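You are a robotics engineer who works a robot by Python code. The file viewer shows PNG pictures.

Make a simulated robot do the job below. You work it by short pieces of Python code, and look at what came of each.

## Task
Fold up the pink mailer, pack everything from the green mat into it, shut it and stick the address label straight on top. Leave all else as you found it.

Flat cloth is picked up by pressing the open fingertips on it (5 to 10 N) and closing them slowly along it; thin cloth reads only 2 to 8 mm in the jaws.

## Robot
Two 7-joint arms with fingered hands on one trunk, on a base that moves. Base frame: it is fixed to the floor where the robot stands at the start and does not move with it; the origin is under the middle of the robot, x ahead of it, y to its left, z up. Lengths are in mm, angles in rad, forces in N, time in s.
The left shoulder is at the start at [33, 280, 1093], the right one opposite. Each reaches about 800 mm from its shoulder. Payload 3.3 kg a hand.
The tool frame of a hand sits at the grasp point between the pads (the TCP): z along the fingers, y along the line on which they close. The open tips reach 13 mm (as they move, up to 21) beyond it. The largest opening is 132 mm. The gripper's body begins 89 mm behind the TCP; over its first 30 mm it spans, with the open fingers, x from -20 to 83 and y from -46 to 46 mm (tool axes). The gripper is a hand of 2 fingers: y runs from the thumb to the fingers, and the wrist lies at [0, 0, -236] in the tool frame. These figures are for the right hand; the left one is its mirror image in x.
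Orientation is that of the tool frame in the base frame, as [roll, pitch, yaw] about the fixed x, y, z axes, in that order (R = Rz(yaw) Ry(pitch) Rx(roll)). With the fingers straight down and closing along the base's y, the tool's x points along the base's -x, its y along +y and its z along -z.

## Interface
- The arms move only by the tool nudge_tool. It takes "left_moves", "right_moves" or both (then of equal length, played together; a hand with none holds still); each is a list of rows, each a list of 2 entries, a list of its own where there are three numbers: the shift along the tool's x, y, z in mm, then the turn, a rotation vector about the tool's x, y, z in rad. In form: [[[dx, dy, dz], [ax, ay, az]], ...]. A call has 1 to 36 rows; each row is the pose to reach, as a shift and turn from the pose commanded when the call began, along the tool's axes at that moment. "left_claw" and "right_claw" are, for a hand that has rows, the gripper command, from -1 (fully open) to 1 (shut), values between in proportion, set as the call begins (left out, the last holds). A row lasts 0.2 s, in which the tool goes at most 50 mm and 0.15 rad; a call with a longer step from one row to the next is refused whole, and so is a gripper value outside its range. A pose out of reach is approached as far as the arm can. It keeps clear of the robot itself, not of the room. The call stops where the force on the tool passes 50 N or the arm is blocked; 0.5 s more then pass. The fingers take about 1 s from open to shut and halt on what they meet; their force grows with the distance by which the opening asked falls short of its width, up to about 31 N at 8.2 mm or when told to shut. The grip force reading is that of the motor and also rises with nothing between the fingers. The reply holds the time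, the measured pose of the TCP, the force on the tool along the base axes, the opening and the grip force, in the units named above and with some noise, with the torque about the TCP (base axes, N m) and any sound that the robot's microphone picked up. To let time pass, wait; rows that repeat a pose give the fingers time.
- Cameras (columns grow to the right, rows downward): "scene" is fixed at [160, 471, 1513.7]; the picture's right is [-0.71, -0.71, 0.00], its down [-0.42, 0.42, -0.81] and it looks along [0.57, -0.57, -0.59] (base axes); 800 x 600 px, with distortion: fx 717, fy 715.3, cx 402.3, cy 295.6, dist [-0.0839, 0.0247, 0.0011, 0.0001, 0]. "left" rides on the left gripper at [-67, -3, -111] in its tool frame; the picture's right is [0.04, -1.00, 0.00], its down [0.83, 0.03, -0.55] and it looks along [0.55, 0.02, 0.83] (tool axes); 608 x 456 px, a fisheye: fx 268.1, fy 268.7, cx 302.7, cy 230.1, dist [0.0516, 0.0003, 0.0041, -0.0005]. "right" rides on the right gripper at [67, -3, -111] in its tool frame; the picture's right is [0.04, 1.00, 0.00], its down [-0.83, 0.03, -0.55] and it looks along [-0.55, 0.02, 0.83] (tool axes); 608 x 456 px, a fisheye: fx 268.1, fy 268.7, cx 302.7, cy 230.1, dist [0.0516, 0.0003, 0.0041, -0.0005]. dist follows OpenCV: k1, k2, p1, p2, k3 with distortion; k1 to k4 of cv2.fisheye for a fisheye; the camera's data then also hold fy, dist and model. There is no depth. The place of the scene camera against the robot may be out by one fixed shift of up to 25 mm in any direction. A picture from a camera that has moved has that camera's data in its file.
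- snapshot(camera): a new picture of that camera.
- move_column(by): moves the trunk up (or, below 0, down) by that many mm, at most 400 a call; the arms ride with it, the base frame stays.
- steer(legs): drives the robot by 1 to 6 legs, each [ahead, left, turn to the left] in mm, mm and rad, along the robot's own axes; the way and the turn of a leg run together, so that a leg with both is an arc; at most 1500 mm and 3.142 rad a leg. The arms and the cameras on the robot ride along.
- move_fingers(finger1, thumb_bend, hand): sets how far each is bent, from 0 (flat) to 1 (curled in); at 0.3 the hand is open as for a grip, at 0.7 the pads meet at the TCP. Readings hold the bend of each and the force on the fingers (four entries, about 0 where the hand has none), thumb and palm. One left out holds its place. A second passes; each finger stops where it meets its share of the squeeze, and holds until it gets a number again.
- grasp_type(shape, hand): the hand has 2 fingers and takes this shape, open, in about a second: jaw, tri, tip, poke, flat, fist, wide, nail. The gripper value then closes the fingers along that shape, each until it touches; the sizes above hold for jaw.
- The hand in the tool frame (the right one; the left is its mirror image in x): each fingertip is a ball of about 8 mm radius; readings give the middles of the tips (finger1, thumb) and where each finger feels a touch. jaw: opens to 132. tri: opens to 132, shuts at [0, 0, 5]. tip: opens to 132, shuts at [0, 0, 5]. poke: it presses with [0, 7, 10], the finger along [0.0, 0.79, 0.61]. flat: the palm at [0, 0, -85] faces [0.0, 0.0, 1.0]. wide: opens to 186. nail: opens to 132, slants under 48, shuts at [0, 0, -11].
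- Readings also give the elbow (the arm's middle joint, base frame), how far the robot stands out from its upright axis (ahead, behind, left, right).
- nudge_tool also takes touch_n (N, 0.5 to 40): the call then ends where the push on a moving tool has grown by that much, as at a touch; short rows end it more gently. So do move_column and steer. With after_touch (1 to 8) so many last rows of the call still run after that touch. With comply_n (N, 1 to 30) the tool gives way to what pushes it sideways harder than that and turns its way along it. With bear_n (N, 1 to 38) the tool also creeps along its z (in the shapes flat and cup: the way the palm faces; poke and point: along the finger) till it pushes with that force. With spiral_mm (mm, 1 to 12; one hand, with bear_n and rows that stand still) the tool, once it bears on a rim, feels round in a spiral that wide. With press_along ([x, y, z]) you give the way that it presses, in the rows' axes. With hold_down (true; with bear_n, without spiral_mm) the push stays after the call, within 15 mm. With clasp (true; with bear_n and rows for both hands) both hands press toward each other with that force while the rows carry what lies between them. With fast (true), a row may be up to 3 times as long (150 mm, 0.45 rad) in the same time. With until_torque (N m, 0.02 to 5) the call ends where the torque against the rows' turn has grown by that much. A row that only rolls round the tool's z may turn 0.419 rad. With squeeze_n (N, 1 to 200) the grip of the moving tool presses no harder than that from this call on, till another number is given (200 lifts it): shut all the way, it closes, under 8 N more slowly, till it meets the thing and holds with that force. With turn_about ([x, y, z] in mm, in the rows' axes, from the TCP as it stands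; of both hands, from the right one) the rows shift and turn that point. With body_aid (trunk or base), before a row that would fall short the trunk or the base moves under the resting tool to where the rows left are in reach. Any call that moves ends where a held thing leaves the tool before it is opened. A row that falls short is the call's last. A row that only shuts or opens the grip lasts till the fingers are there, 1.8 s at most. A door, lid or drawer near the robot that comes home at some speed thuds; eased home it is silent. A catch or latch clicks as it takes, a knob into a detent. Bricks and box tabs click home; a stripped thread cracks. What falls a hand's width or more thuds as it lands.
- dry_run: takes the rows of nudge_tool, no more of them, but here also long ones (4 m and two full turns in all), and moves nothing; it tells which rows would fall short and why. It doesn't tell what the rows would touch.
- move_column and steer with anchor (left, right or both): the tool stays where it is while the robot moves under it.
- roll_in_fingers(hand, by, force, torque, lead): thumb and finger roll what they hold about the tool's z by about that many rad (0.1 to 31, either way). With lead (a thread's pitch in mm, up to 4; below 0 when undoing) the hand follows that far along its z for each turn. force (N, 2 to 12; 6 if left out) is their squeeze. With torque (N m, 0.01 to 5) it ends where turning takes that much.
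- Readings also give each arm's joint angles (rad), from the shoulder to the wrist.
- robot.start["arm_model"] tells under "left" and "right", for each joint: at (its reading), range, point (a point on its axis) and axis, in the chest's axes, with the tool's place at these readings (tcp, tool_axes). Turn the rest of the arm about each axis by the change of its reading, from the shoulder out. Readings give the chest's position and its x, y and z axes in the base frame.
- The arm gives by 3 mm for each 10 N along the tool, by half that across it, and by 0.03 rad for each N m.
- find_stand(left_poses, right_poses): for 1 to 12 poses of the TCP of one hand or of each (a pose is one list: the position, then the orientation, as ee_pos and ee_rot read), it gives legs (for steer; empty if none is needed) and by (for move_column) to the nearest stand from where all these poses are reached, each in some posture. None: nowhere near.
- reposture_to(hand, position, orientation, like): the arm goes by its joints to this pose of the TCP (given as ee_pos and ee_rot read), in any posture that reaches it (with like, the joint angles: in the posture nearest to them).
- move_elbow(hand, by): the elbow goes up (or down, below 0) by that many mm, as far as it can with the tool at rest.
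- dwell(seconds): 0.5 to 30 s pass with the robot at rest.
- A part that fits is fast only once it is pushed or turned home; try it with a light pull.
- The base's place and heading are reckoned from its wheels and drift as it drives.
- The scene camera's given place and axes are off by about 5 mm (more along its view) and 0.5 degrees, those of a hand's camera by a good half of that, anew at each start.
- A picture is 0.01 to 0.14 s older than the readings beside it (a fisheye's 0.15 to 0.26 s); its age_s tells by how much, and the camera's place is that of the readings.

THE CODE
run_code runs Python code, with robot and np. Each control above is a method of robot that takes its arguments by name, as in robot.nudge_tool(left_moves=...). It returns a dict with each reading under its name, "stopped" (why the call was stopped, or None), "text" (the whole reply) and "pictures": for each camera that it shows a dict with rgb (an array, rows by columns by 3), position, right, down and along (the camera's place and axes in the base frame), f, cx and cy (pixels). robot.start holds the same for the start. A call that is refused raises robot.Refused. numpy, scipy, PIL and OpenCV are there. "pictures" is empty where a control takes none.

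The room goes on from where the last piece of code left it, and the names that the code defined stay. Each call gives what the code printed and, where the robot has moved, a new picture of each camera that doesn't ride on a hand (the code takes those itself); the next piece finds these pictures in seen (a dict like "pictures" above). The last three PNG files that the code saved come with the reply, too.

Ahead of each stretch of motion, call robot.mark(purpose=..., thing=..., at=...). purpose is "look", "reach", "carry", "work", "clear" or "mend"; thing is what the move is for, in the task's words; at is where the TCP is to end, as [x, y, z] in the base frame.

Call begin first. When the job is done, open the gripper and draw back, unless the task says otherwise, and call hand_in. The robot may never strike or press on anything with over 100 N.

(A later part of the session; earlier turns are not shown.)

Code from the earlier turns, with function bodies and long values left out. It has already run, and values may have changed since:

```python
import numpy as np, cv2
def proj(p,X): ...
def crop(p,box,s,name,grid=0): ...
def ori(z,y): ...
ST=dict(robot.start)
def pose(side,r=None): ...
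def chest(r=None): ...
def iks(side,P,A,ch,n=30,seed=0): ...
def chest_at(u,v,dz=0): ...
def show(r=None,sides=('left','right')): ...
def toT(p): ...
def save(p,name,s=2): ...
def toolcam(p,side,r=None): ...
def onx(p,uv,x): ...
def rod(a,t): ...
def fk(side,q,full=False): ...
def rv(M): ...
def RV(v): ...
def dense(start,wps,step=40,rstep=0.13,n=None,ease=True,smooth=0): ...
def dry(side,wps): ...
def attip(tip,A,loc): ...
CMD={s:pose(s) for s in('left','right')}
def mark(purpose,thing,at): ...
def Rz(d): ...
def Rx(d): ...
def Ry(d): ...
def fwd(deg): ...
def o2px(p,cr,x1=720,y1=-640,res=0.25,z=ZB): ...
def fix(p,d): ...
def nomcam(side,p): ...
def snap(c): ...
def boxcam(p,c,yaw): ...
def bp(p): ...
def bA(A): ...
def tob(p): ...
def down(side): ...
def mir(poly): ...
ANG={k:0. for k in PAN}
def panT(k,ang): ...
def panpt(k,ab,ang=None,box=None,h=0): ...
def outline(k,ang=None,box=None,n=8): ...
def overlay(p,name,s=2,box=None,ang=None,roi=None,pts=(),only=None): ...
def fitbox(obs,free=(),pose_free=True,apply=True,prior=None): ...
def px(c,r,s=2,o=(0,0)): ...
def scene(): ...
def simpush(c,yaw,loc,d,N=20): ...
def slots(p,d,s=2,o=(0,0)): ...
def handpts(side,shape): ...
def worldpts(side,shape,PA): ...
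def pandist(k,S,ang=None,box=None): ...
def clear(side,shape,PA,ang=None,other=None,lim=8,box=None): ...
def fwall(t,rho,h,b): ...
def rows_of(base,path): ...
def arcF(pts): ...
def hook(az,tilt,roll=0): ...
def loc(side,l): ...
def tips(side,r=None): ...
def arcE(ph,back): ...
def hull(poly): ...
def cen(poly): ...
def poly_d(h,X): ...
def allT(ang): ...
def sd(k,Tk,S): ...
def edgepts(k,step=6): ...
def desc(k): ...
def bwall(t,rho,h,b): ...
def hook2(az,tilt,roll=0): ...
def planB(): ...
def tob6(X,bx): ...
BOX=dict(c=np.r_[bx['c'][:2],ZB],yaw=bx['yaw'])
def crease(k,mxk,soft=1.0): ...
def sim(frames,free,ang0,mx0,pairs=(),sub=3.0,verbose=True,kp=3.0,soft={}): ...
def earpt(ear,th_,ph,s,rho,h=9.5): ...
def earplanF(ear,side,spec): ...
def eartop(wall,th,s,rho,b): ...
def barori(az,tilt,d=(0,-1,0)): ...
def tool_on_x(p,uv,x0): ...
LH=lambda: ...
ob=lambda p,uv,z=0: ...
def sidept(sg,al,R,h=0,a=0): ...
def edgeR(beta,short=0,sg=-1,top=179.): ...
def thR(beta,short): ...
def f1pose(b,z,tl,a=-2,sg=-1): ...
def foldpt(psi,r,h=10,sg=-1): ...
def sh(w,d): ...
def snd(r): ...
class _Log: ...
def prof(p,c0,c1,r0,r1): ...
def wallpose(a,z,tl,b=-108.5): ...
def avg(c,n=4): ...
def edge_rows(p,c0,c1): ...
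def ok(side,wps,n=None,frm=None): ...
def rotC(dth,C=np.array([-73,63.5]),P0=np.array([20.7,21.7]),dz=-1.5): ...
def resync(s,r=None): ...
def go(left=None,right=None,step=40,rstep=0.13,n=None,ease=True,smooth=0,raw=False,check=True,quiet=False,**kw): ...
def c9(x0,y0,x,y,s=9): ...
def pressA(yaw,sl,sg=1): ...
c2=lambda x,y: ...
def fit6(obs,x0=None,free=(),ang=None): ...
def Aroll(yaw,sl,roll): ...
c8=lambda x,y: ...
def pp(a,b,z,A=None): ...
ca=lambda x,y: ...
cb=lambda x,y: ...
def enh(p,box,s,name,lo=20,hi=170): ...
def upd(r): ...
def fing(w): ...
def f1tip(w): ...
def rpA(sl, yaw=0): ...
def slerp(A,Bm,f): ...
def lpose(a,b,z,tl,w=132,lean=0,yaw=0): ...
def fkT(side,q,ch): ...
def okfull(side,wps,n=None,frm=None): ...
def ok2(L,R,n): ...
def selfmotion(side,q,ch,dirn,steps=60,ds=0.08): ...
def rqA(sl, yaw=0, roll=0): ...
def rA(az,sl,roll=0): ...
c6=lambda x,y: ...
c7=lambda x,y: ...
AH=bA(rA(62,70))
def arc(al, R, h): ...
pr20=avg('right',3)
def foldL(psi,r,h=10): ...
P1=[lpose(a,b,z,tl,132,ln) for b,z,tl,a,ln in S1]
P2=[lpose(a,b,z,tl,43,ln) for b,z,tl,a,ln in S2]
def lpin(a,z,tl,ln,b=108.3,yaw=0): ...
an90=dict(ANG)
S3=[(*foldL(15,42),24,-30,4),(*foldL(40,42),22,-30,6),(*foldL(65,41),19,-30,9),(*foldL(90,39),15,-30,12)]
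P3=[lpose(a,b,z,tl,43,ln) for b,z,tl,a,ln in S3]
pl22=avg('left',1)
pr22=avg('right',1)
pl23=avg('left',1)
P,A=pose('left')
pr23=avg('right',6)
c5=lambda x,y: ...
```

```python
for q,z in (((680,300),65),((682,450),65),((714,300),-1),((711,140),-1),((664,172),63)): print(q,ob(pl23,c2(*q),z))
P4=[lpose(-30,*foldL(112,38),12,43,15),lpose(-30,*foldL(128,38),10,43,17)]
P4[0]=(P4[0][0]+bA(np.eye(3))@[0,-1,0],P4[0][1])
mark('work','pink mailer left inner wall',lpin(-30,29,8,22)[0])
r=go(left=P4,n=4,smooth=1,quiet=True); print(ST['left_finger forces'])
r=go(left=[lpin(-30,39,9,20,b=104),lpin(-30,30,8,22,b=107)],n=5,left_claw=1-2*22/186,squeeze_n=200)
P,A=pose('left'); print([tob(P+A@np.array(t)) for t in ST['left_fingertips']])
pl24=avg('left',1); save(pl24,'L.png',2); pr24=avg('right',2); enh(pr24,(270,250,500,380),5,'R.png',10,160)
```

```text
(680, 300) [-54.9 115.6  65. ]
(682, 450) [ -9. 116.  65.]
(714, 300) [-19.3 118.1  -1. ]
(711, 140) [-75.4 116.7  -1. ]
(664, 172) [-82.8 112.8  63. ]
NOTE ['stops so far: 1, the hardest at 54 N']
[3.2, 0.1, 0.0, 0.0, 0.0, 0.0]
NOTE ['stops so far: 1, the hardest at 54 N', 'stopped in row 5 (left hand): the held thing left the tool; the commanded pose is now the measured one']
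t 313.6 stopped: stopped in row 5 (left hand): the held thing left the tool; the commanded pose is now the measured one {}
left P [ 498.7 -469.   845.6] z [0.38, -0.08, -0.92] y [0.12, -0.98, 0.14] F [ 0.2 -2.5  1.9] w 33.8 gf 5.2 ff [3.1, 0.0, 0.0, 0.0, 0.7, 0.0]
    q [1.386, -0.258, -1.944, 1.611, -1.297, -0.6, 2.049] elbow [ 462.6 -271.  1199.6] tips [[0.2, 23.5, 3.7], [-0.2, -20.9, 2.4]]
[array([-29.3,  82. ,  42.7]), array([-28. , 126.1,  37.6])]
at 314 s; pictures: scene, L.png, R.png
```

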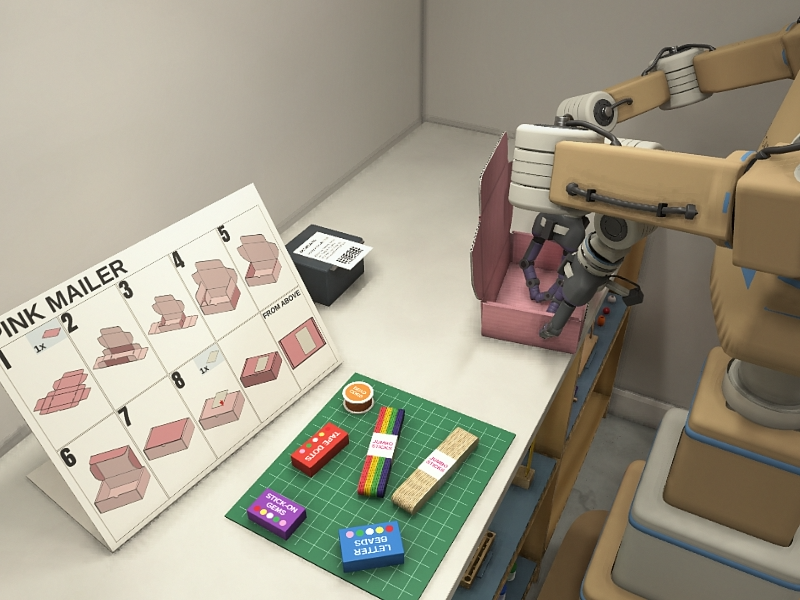

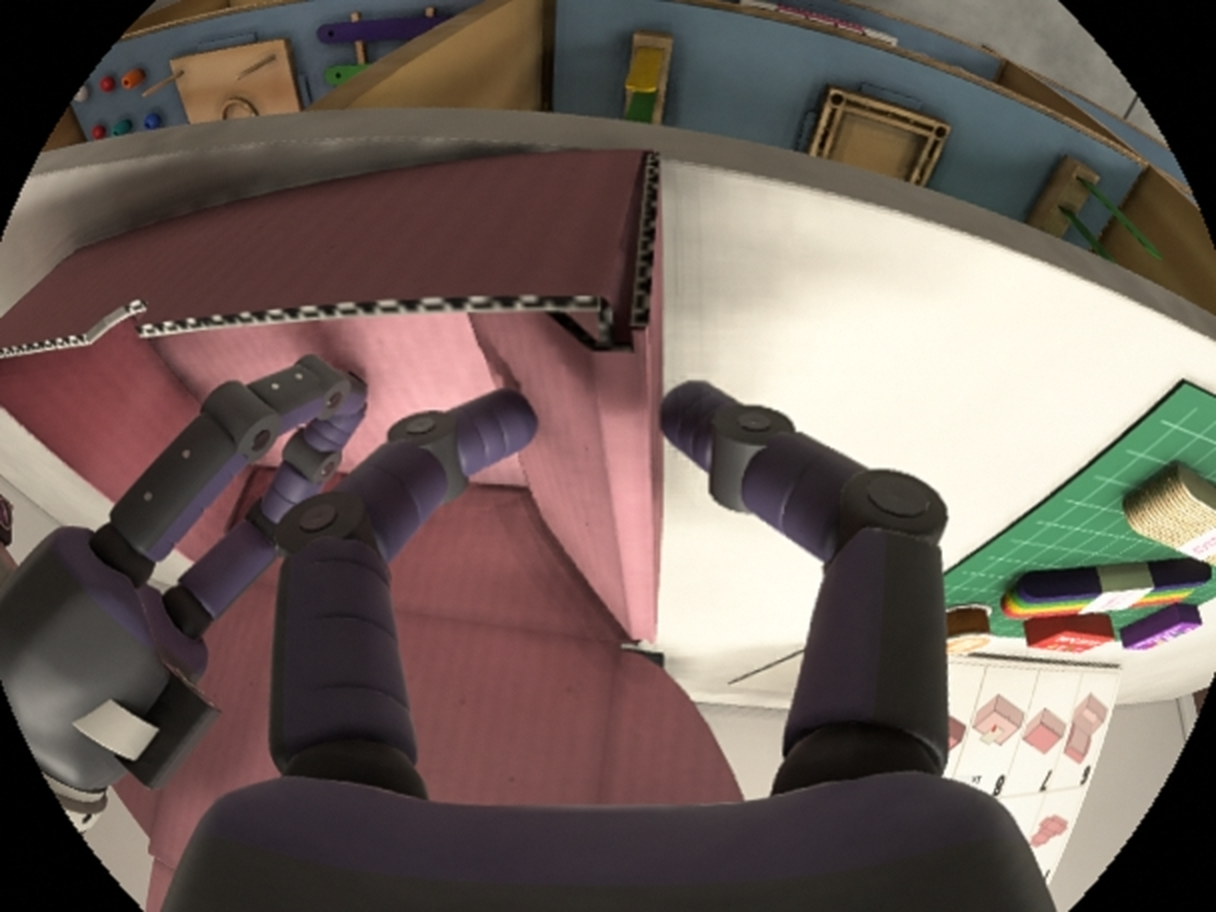

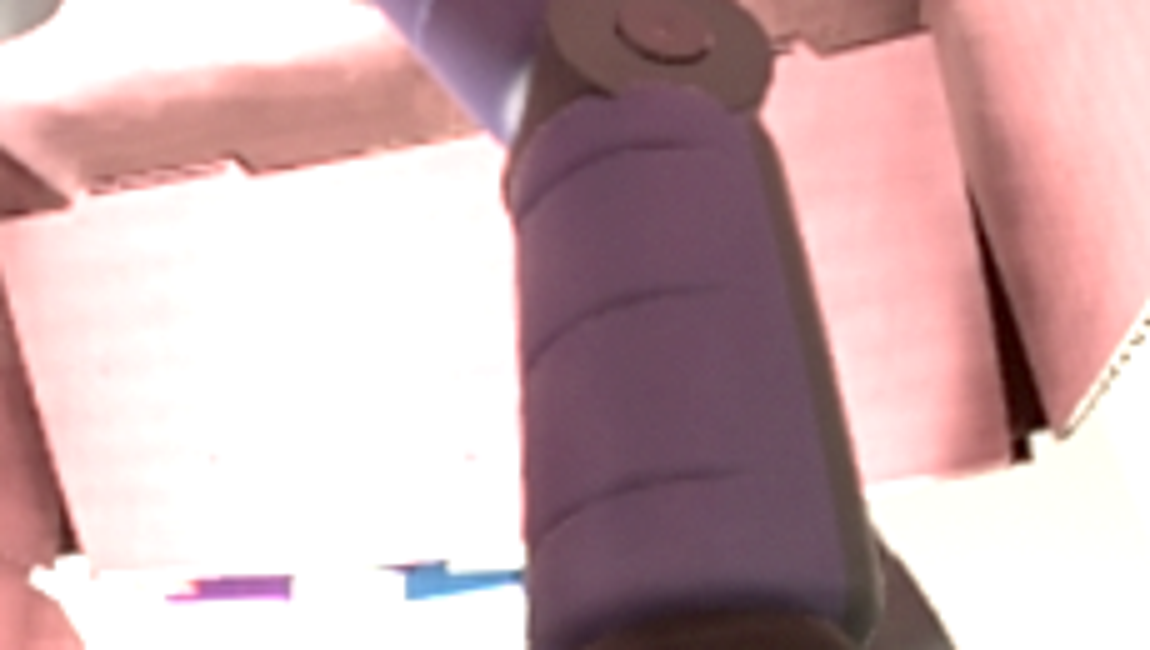

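```python
BOX['c']=bp((-1,3.5,0))
w=lpin(-30,28,8,22,b=108)
r=go(left=[w,w],n=6,left_claw=1,squeeze_n=8)
P,A=pose('left'); print([tob(P+A@np.array(t)) for t in ST['left_fingertips']])
pl25=avg('left',2); save(pl25,'L.png',2); pr25=avg('right',4); enh(pr25,(270,250,500,380),5,'R.png',10,255)
```

```text
NOTE ['stops so far: 1, the hardest at 54 N']
t 315.0 stopped: None {}
left P [ 497.6 -463.9  837.9] z [0.4, -0.08, -0.92] y [0.12, -0.98, 0.13] F [ 4.2 -2.4  4.6] w 21.4 gf 8.7 ff [7.7, 0.1, 0.0, 0.1, 4.0, 0.1]
    q [1.363, -0.267, -1.97, 1.613, -1.304, -0.637, 2.072] elbow [ 463.8 -273.4 1192.4] tips [[0.3, 16.8, 4.4], [-0.3, -14.1, 2.9]]
[array([-27.9,  90.2,  33.4]), array([-27.3, 121. ,  30.5])]
at 315 s; pictures: scene, L.png, R.png
```

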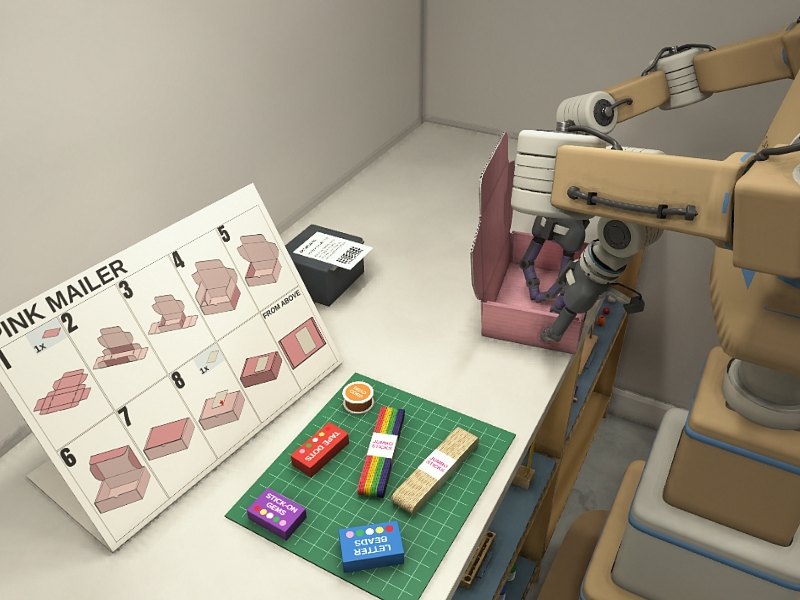

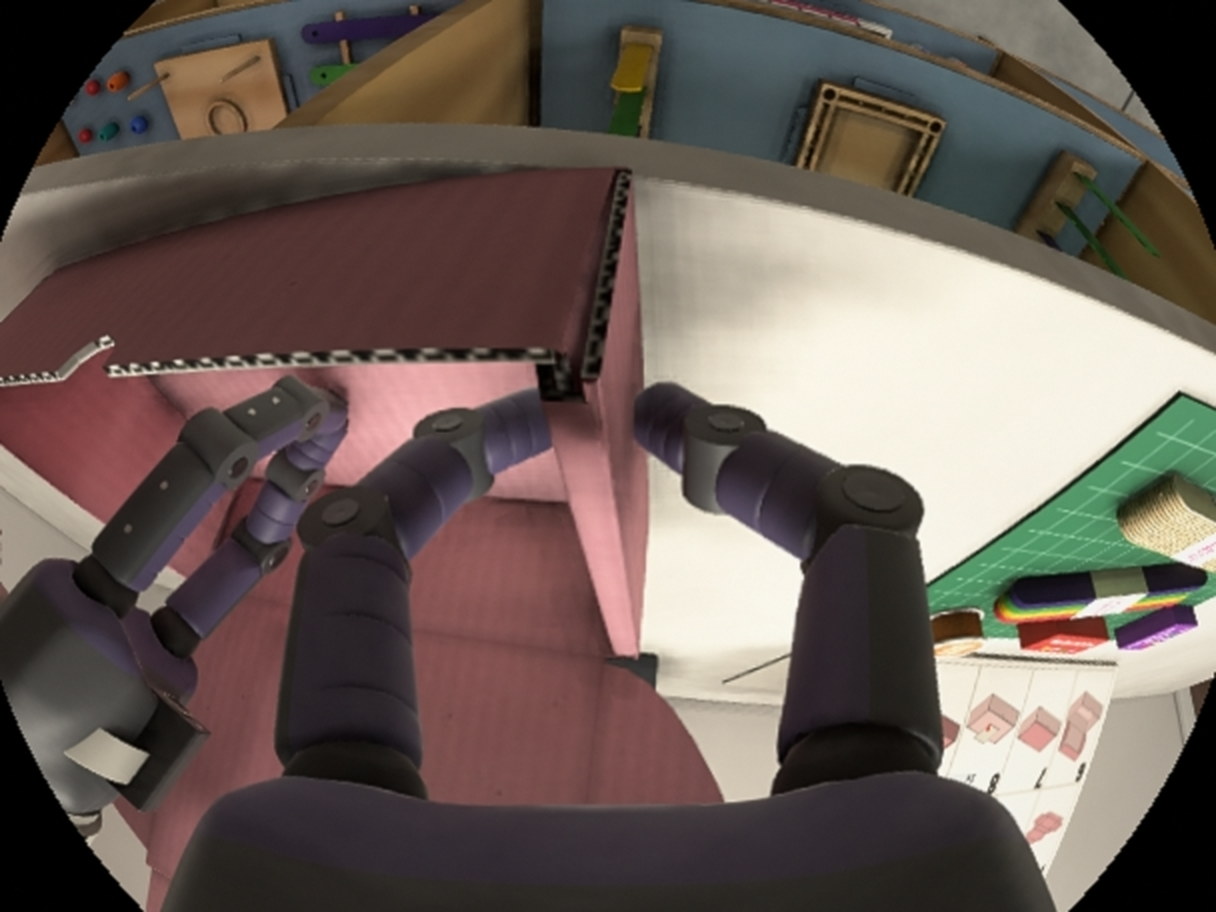

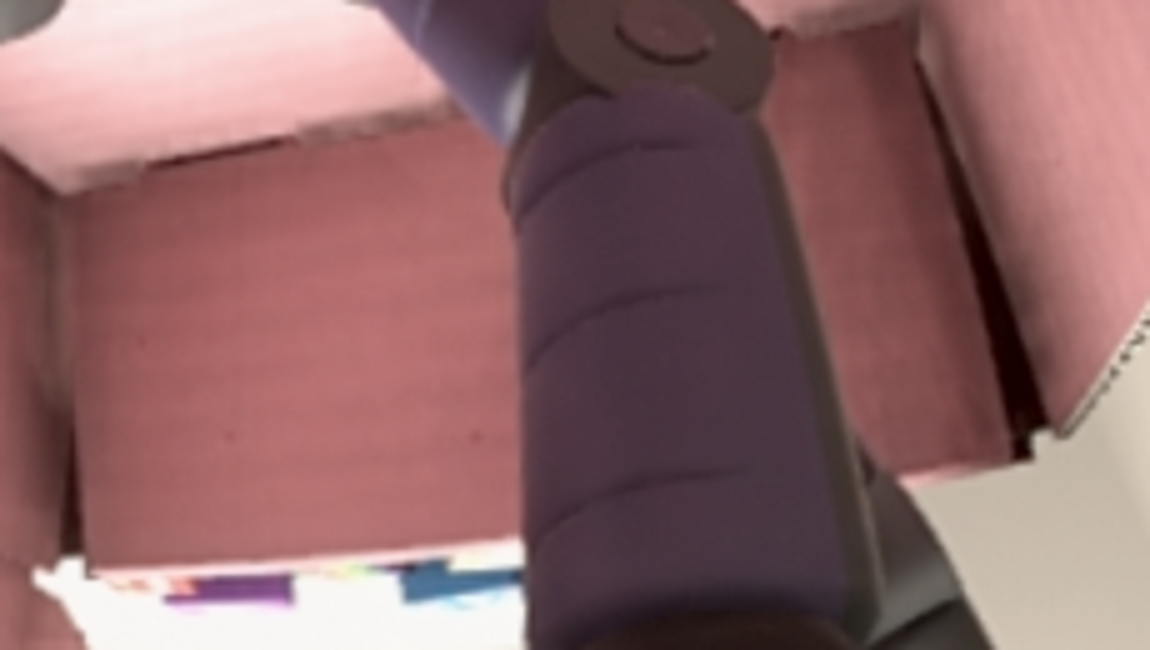

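```python
w=CMD['left']
r=go(left=[w,w],n=5,left_claw=1,squeeze_n=16)
P,A=pose('left'); print([tob(P+A@np.array(t)) for t in ST['left_fingertips']])
pl26=avg('left',2); save(pl26,'L.png',2); pr26=avg('right',4); enh(pr26,(270,250,500,380),5,'R.png',10,255)
```

```text
NOTE ['stops so far: 1, the hardest at 54 N']
t 316.1 stopped: None {}
left P [ 497.6 -463.8  838. ] z [0.4, -0.07, -0.92] y [0.12, -0.98, 0.13] F [ 3.8 -2.   6. ] w 19.6 gf 15.9 ff [14.7, 0.1, 0.1, 0.0, 11.5, 0.1]
    q [1.363, -0.267, -1.97, 1.614, -1.304, -0.637, 2.072] elbow [ 463.8 -273.4 1192.4] tips [[0.1, 15.3, 4.2], [-0.4, -13.1, 2.4]]
[array([-28. ,  91.8,  33.4]), array([-27.7, 120.2,  31.1])]
at 316 s; pictures: scene, L.png, R.png
```

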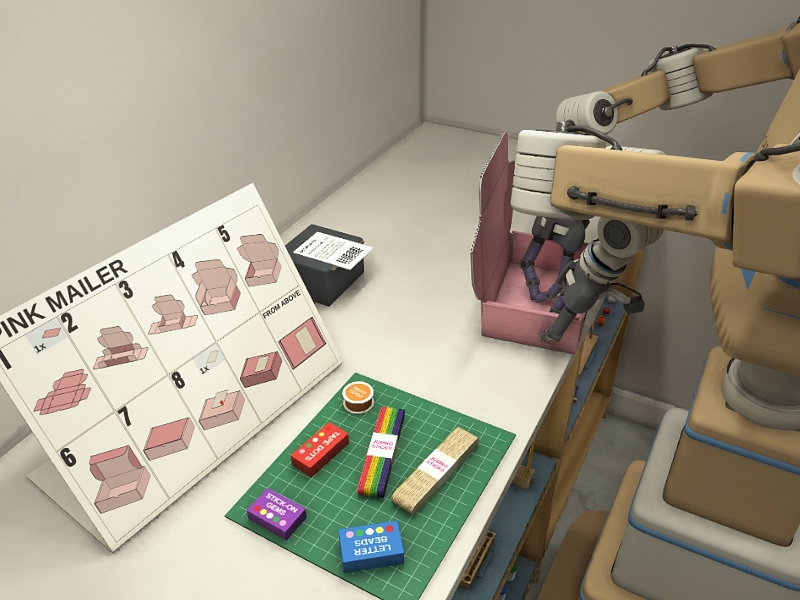

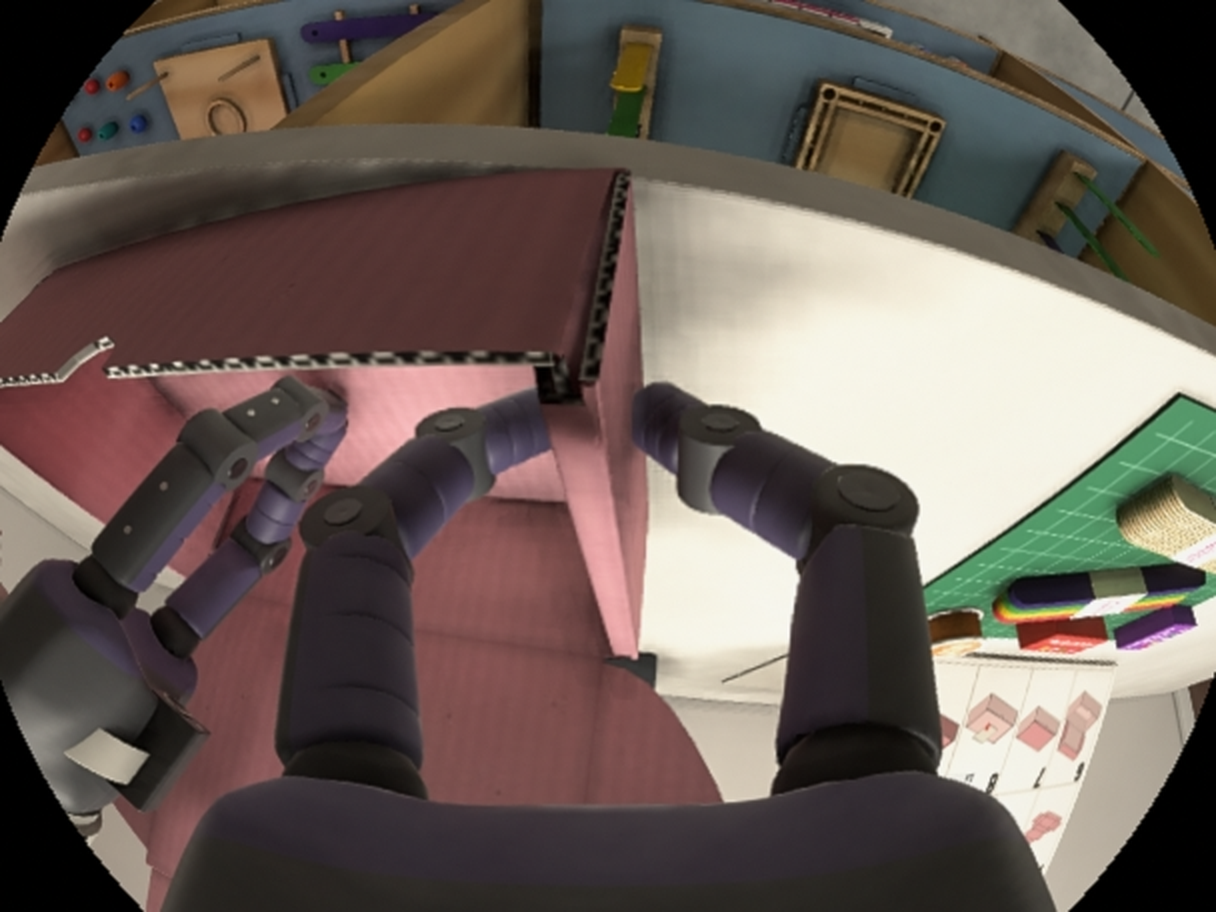

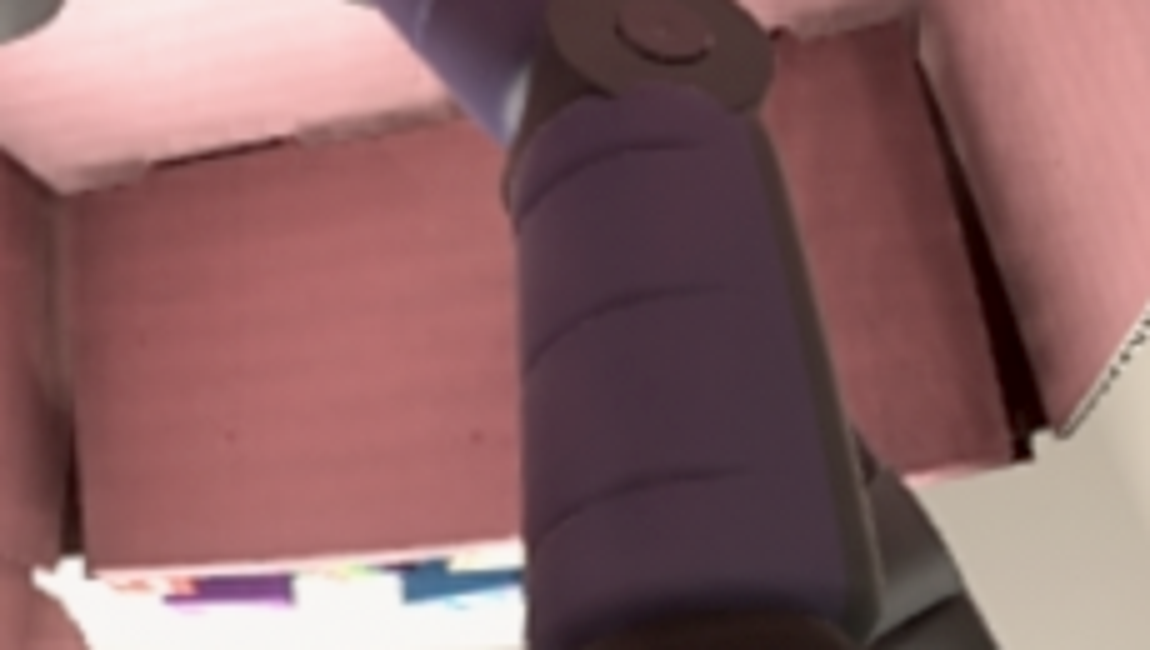

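```python
P0,A0=CMD['left']; w=(P0+[0,0,6.5]+bA(np.eye(3))@[2,0,0],A0)
r=go(left=[w,w],n=6,left_claw=1-2*5/186,squeeze_n=16)
P,A=pose('left'); print([tob(P+A@np.array(t)) for t in ST['left_fingertips']])
pr27=avg('right',4); enh(pr27,(270,250,500,380),5,'R.png',10,255)
```

```text
NOTE ['stops so far: 1, the hardest at 54 N']
t 318.4 stopped: None {}
left P [ 497.  -462.7  839.3] z [0.39, -0.07, -0.92] y [0.12, -0.98, 0.13] F [ 0.7 -2.   0.2] w 17.2 gf 15.9 ff [12.1, 0.0, 0.0, 0.0, 9.9, 0.0]
    q [1.367, -0.265, -1.965, 1.62, -1.312, -0.634, 2.079] elbow [ 463.  -273.  1196.9] tips [[0.2, 14.9, 3.3], [-0.8, -14.3, 3.8]]
[array([-28.6,  93.6,  35.5]), array([-27.9, 122.4,  30.8])]
at 319 s; pictures: scene, R.png
```

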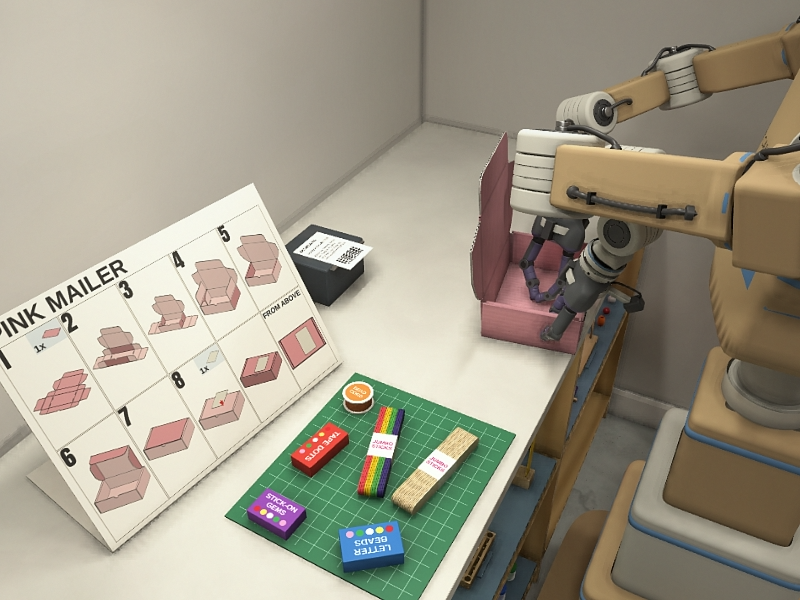

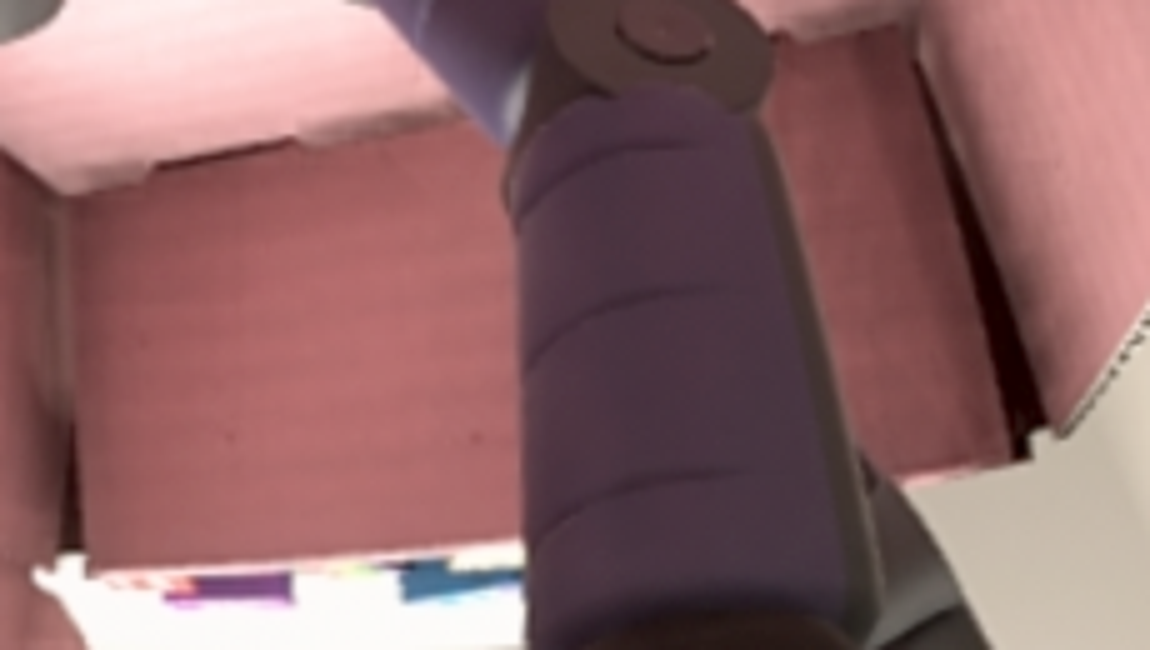

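```python
pl27=avg('left',8); enh(pl27,(250,150,340,240),12,'L.png',0,160)
for nm,p,pts in (('slot',pr23,[(185,200),(345,175)]),('tab',pr27,[(155,163),(297,137)])):
    print(nm,[np.round(ob(p,c5(*q),0),1).tolist() for q in pts])
print(tob(pl27['position']), ST['left_touch'])
P,A=pose('left'); print([tob(P+A@np.array(t)) for t in ST['left_touch'] if t])
```

```text
slot [[50.0, 104.6, 0.0], [20.9, 106.2, 0.0]]
tab [[48.9, 88.6, 0.0], [23.9, 88.9, 0.0]]
[-130.3  125.8  112.1] [[-0.2, 9.7, 5.4], [-0.3, -7.6, 3.6]]
[array([-27.9,  98.4,  32.8]), array([-27.8, 115.8,  32.1])]
at 319 s; pictures: L.png
```

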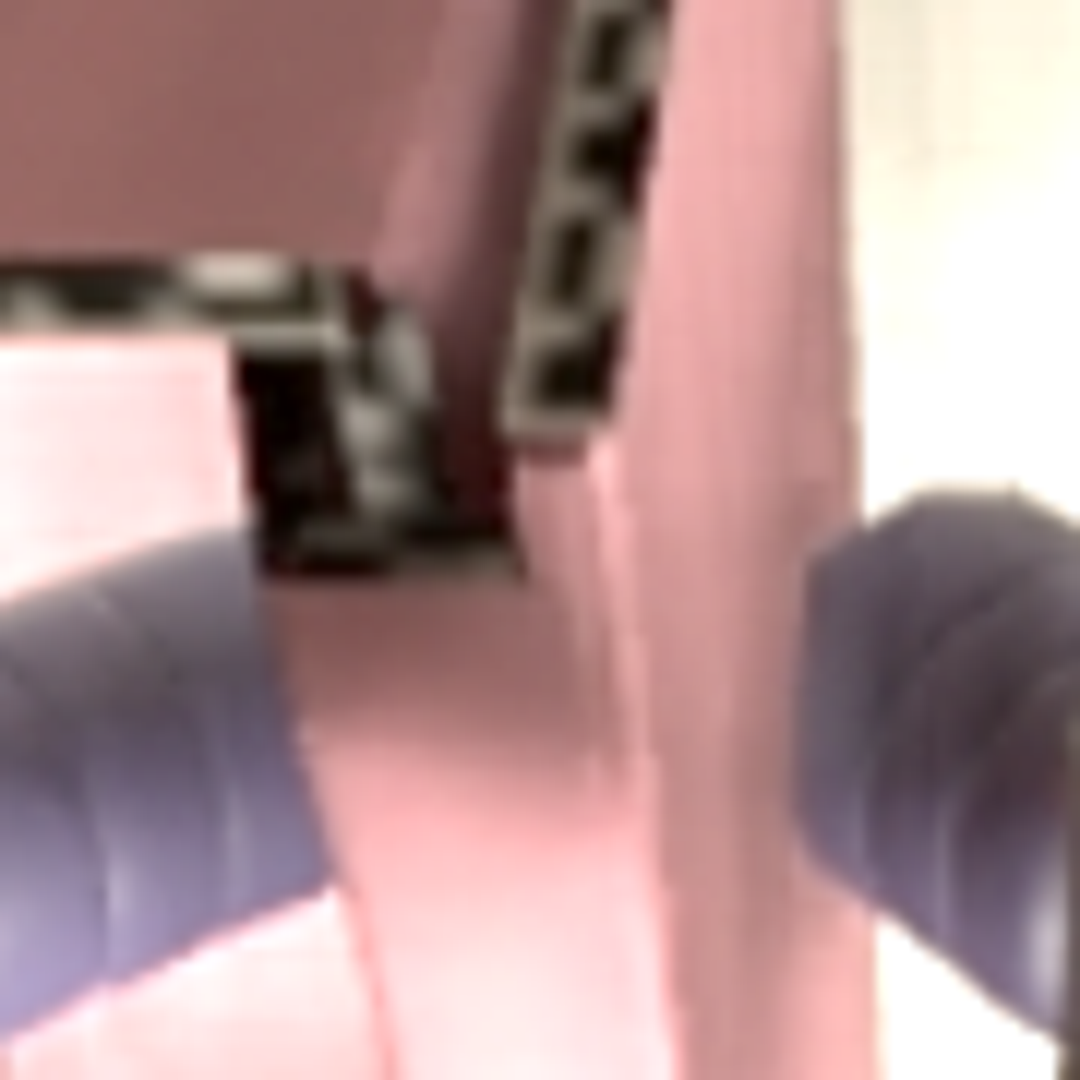

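```python
P0,A0=CMD['left']; ctr=P0+A0@np.array([0,0,5.])
A1=RV(bA(np.eye(3))@np.array([-1,0,0.])*np.radians(8))@A0; print(np.round(Rz(BOX['yaw']).T@A1[:,2],2))
w=attip(ctr+bA(np.eye(3))@[0,2,0.5],A1,(0,0,5))
r=go(left=[w,w],n=6,left_claw=1-2*5/186,squeeze_n=200)
P,A=pose('left'); print([tob(P+A@np.array(t)) for t in ST['left_fingertips']])
pr28=avg('right',4); enh(pr28,(270,250,500,380),5,'R.png',10,255)
pl28=avg('left',4); enh(pl28,(240,140,350,250),9,'L.png',0,160)
```

```text
[ 0.4 -0.3 -0.9]
NOTE ['stops so far: 1, the hardest at 54 N']
t 320.3 stopped: None {}
left P [ 496.1 -459.   840.8] z [0.41, -0.19, -0.89] y [0.12, -0.96, 0.26] F [ 2.5 -1.  -1.5] w 13.0 gf 31.7 ff [24.9, 0.0, 0.0, 0.0, 23.1, 0.0]
    q [1.354, -0.133, -1.976, 1.768, -1.178, -0.764, 2.049] elbow [ 469.4 -233.2 1188.7] tips [[1.0, 9.4, 2.7], [-0.1, -9.3, 2.4]]
[array([-28. , 102.8,  38.4]), array([-28.2, 120.8,  33.4])]
at 320 s; pictures: scene, R.png, L.png
```

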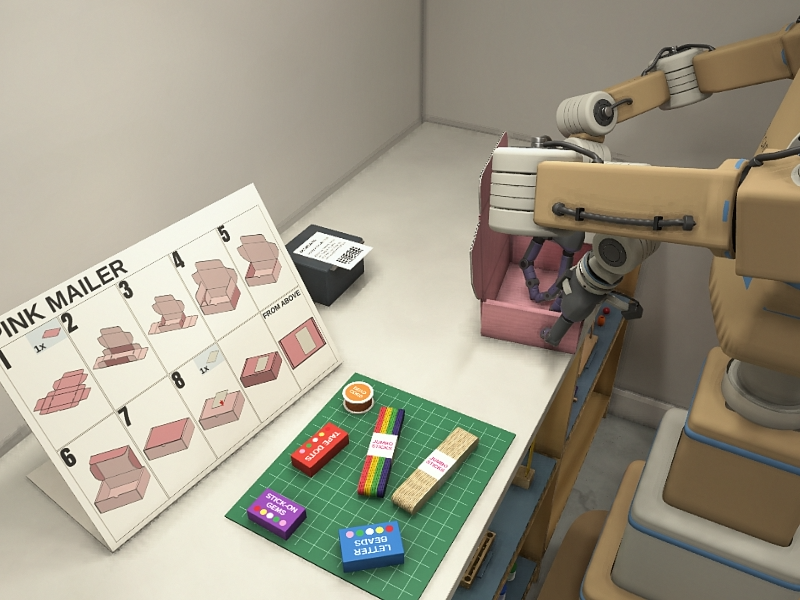

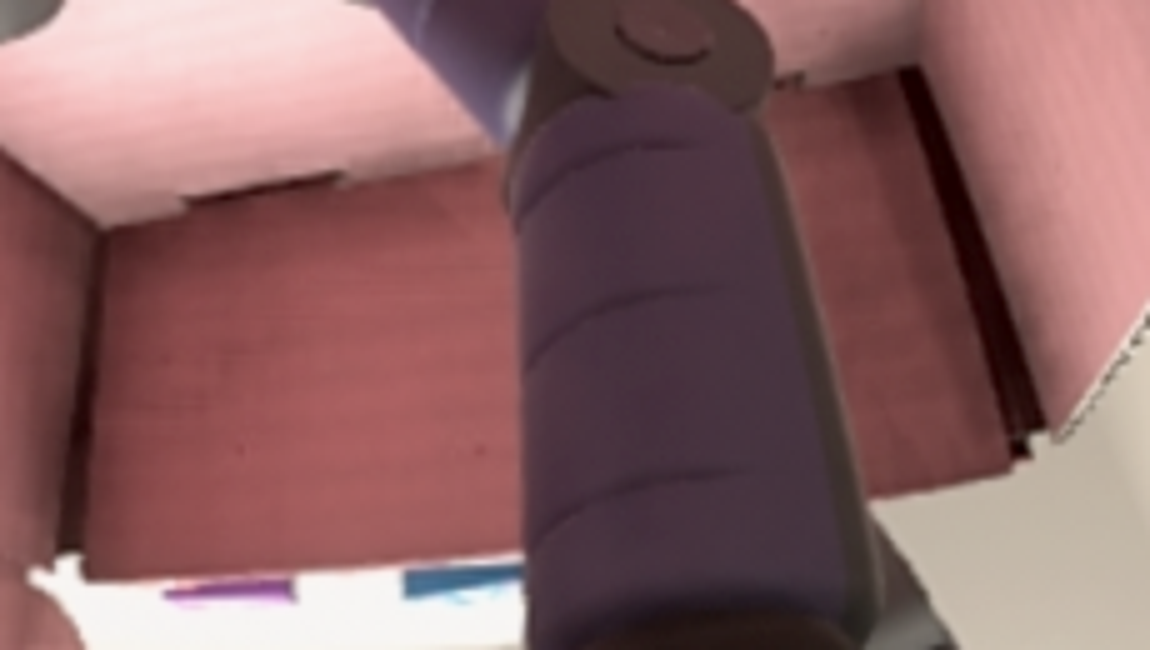

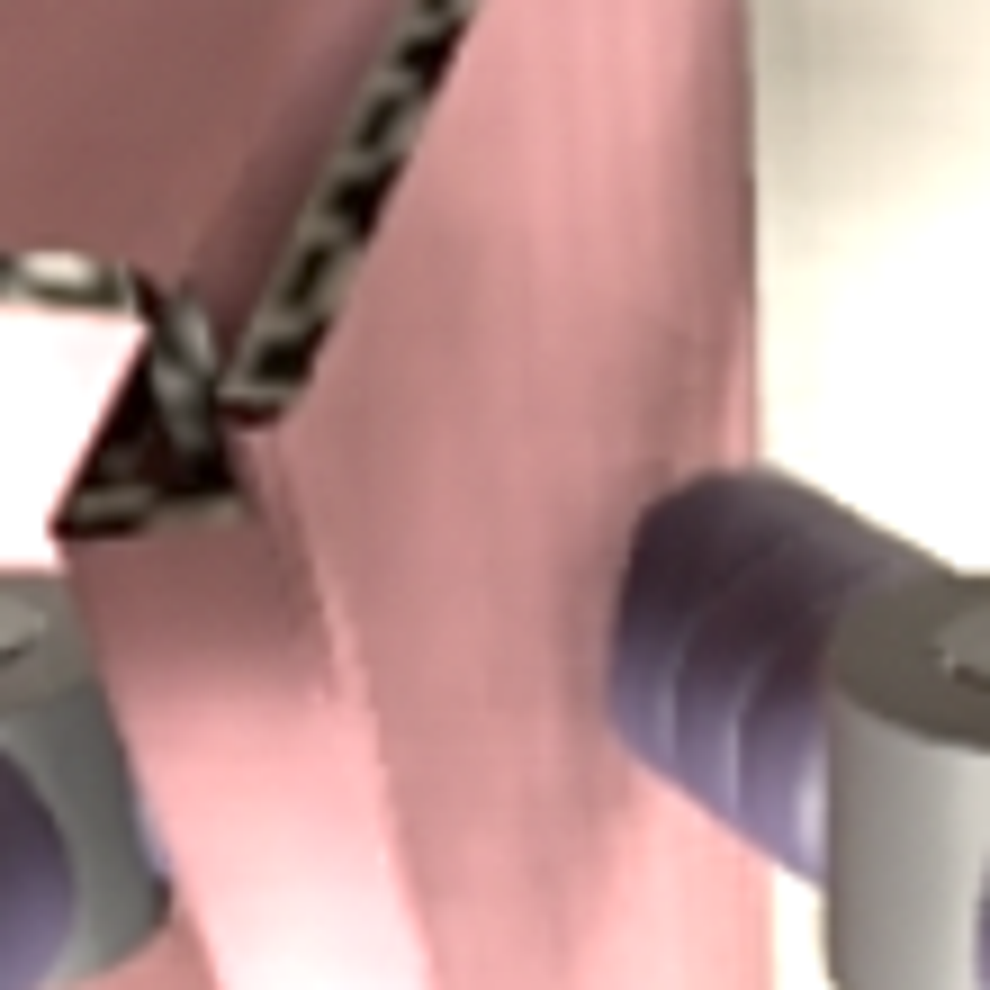

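```python
resync('right'); resync('left')
AR=bA(rA(76,58))
Rw=[attip(bp((4,6,45)),AH,(0,0,5)),attip(bp((12,45,92)),slerp(AH,AR,0.7),(0,0,5)),attip(bp((22,90,96)),AR,(0,0,5))]
LH_=('left',fing(8),pose('left'))
for PA in dense(CMD['right'],Rw,n=7,smooth=1): print(tob(PA[0]),clear('right','shut',PA,ang=an90,other=LH_,lim=8))
print(clear('right','shut',attip(bp((22,106,75)),AR,(0,0,5)),ang=an90,other=LH_,lim=8))
mark('reach','pink mailer left side wall top',Rw[-1][0])
r=go(right=Rw,left=[CMD['left']],n=7,smooth=1,left_claw=1,right_claw=1,squeeze_n=8)
pr29=avg('right',4); save(pr29,'R.png',2)
```

```text
[ 4.7 -1.1 25.8] {}
[ 4.4  6.  46.1] {}
[ 6.1 18.  65.9] {}
[ 9.2 32.9 82.5] {}
[13.3 51.5 94.2] {}
[17.8 71.6 98.9] {}
[ 21.4  87.4 100.2] {}
{'th-beL': 7.0, 'th-outL': 4.1, 'th-topL': 1.0, 'th-inL': 2.0, 'f1-outL': 2.4, 'f1-topL': 0.9, 'f1-inL': 2.1, 'f1~f1': 10.6}
NOTE ['stops so far: 1, the hardest at 54 N']
t 322.7 stopped: None {}
left P [ 497.8 -458.4  842.7] z [0.41, -0.2, -0.89] y [0.12, -0.96, 0.27] F [0.3 0.4 0.9] w 9.9 gf 3.6 ff [2.8, 0.1, 0.0, 0.1, 2.5, 0.1]
    q [1.358, -0.129, -1.972, 1.784, -1.189, -0.768, 2.061] elbow [ 475.  -233.1 1191.5] tips [[-0.6, 12.7, 4.7], [-0.1, -11.9, 4.3]]
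right P [ 548.5 -474.2  902.2] z [0.03, 0.53, -0.85] y [-1.0, 0.07, 0.0] F [-0.1  1.  -0.5] w 0.3 gf 7.4 ff [0.0, 0.1, 0.0, 0.0, 0.0, 0.0]
    q [1.148, 0.387, -1.328, 1.66, -1.133, -0.199, -0.429] elbow [ 448.3 -814.3 1154.6] tips [[0.3, 7.7, 5.5], [0.2, -5.3, 5.0]]
at 323 s; pictures: scene, R.png
```

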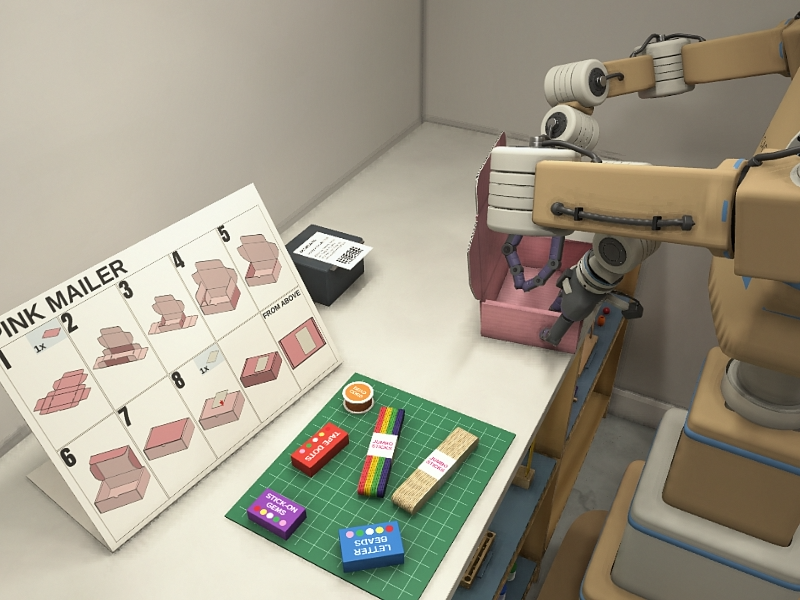

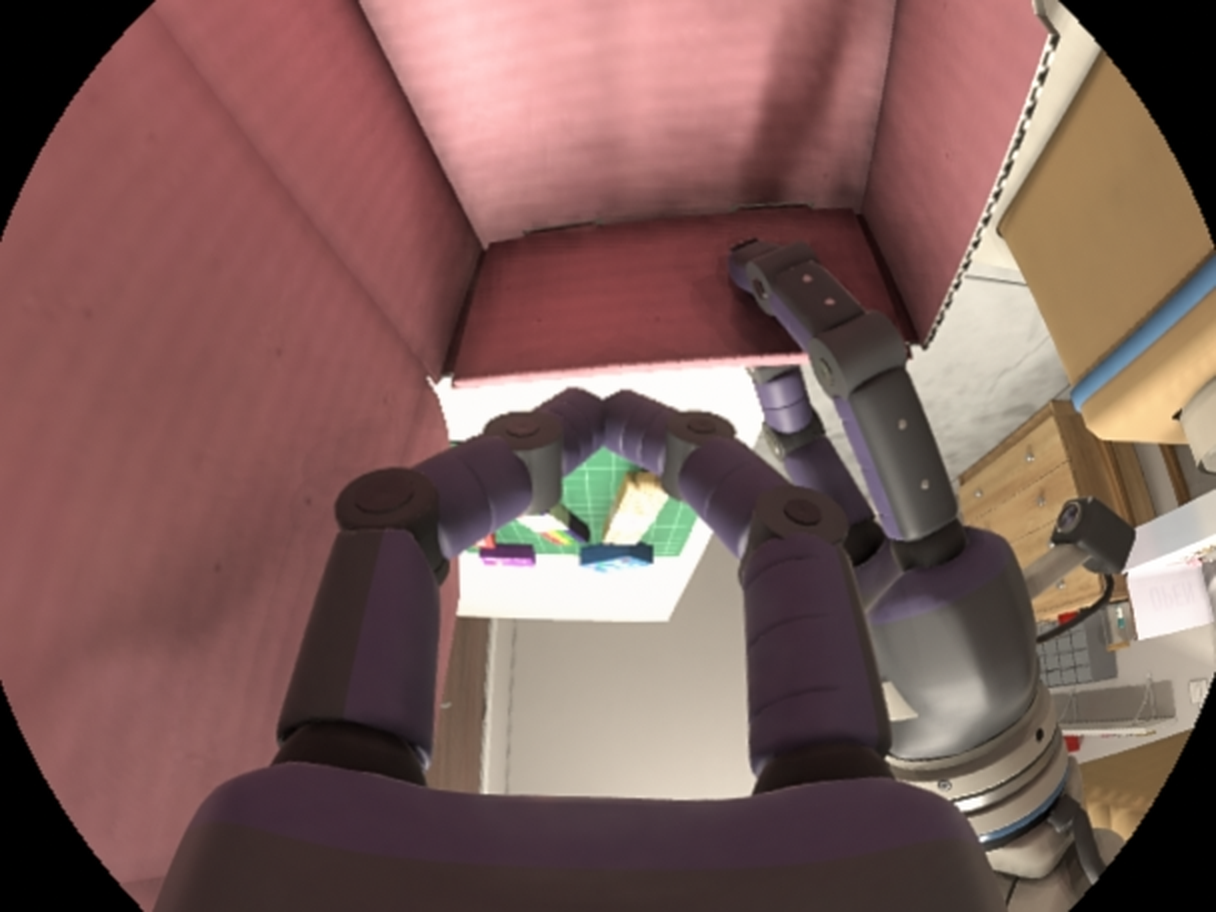

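```python
pr29=avg('right',8); crop(pr29,(205,90,480,205),4.5,'R.png'); enh(pr29,(235,95,425,130),6,'R2.png',10,230)
```

```text
at 323 s; pictures: R.png, R2.png
```

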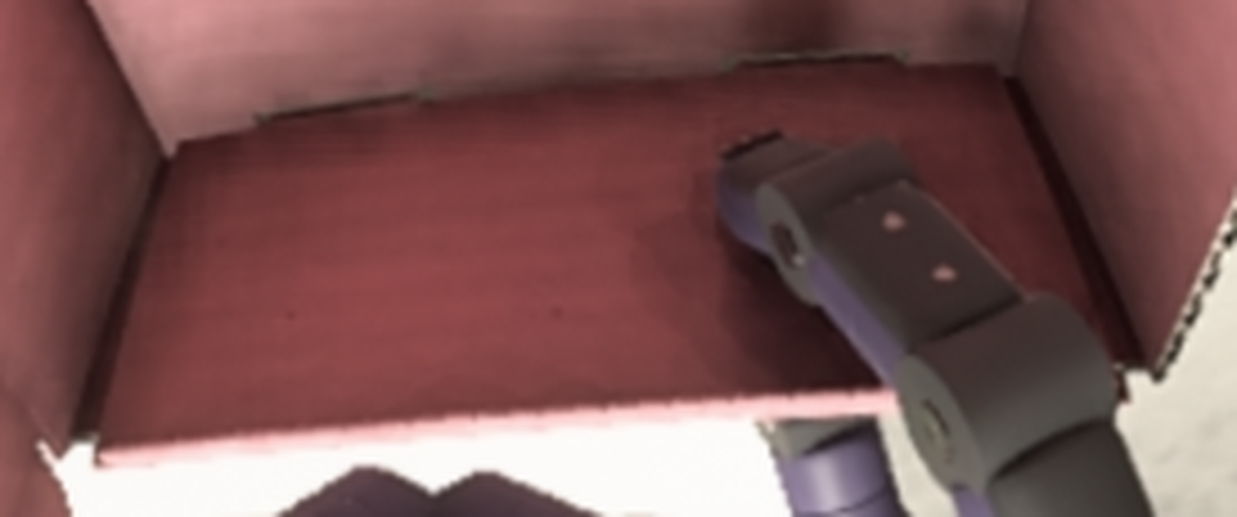

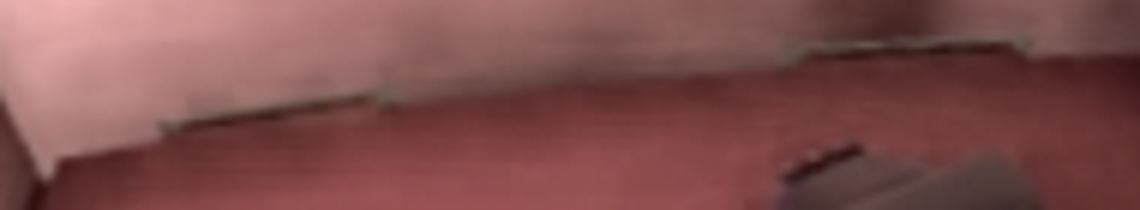

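```python
c45=lambda x,y:c9(205,90,x,y,4.5)
ANG.update(outL=90,topL=90,inL=90,beL=90,feL=90)
obs=[(pr29,'base',(54,103.3),c45(255,115)),(pr29,'base',(24,103.3),c45(425,89)),(pr29,'base',(-24,103.3),c45(727,59)),(pr29,'base',(-54,103.3),c45(912,53)),
(pr29,'base',(73.5,108),c45(166,156)),(pr29,'base',(-73.5,108),c45(1013,77)),(pr29,'front',(-138,109),c45(1152,378)),(pr29,'front',(-138,11),c2(1055,42))]
cB,RB,anB=fit6(obs,free=('front',))
fitbox(obs,free=('front',))
for z in (67,68,69): print(z,[np.round(ob(pr29,c45(*q),z),1).tolist() for q in [(97,449),(500,415),(850,391)]],[np.round(ob(pr29,c45(*q),z-1),1).tolist() for q in [(100,467),(500,436),(850,415)]])
P,A=pose('right'); print([tob(P+A@np.array(t)) for t in ST['right_fingertips']],[proj(pr29,P+A@np.array(t))*2 for t in ST['right_fingertips']])
P,A=pose('left'); print([tob(P+A@np.array(t)) for t in ST['left_fingertips']],[proj(pr29,P+A@np.array(t))*2 for t in ST['left_fingertips']])
```

```text
c [ 539.7 -561.4  801.3] rpy [ 0.8 -0.4  8.2] {'front': np.float64(85.7)} res [ 0.4  0.   1.6  0.2 -0.2  0.6 -1.   0.1 -1.6 -0.6  0.7 -0.8  0.6  0.3 -0.4  0.1]
fit [ 541.3 -561.5  802.8] 8.99 {'front': np.float64(85.3)} res [ 0.3  0.1  1.3  0.1 -0.5  0.2 -1.  -0.7 -1.4 -0.5  1.  -1.7  0.8  0.6 -0.6  0.9]
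67 [[70.1, 101.4, 67.0], [13.1, 103.2, 67.0], [-32.7, 103.4, 67.0]] [[72.6, 107.4, 66.0], [14.1, 109.6, 66.0], [-33.6, 110.4, 66.0]]
68 [[69.3, 100.0, 68.0], [12.9, 101.7, 68.0], [-32.4, 101.9, 68.0]] [[71.7, 106.0, 67.0], [13.9, 108.1, 67.0], [-33.3, 108.9, 67.0]]
69 [[68.4, 98.6, 69.0], [12.7, 100.3, 69.0], [-32.1, 100.5, 69.0]] [[70.9, 104.5, 68.0], [13.6, 106.6, 68.0], [-33.0, 107.4, 68.0]]
[array([13.8, 89.4, 94.6]), array([26.4, 86.3, 95. ])] [array([[621.4, 424.1]]), array([[569. , 423.5]])]
[array([-26.1,  95.1,  38.9]), array([-25. , 118.9,  32.8])] [array([[753.2, 264.6]]), array([[745. , 300.6]])]
at 323 s; pictures: none, as the robot has not moved
```

```python
LH_=('left',fing(8),pose('left'))
for az,sl,a in [(76,40,22),(80,40,23),(72,40,24),(80,44,23),(84,38,21)]:
    A_=bA(rA(az,sl)); PA=attip(bp((a,104,75)),A_,(0,1,5))
    c={k:v for k,v in clear('right','shut',PA,other=LH_,lim=9).items() if not k.endswith(('inL','outL','topL','beL'))}
    print(az,sl,a,ok('right',[attip(bp((a,100,86)),A_,(0,1,5)),PA],n=6),c)
```

```text
76 40 22 OK {'f1~f1': 1.9}
80 40 23 OK {'f1~f1': 5.0}
72 40 24 OK {'f1~f1': 2.0}
80 44 23 OK {'f1~f1': 6.0}
84 38 21 OK {'f1~f1': 5.0}
at 323 s; pictures: scene
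```

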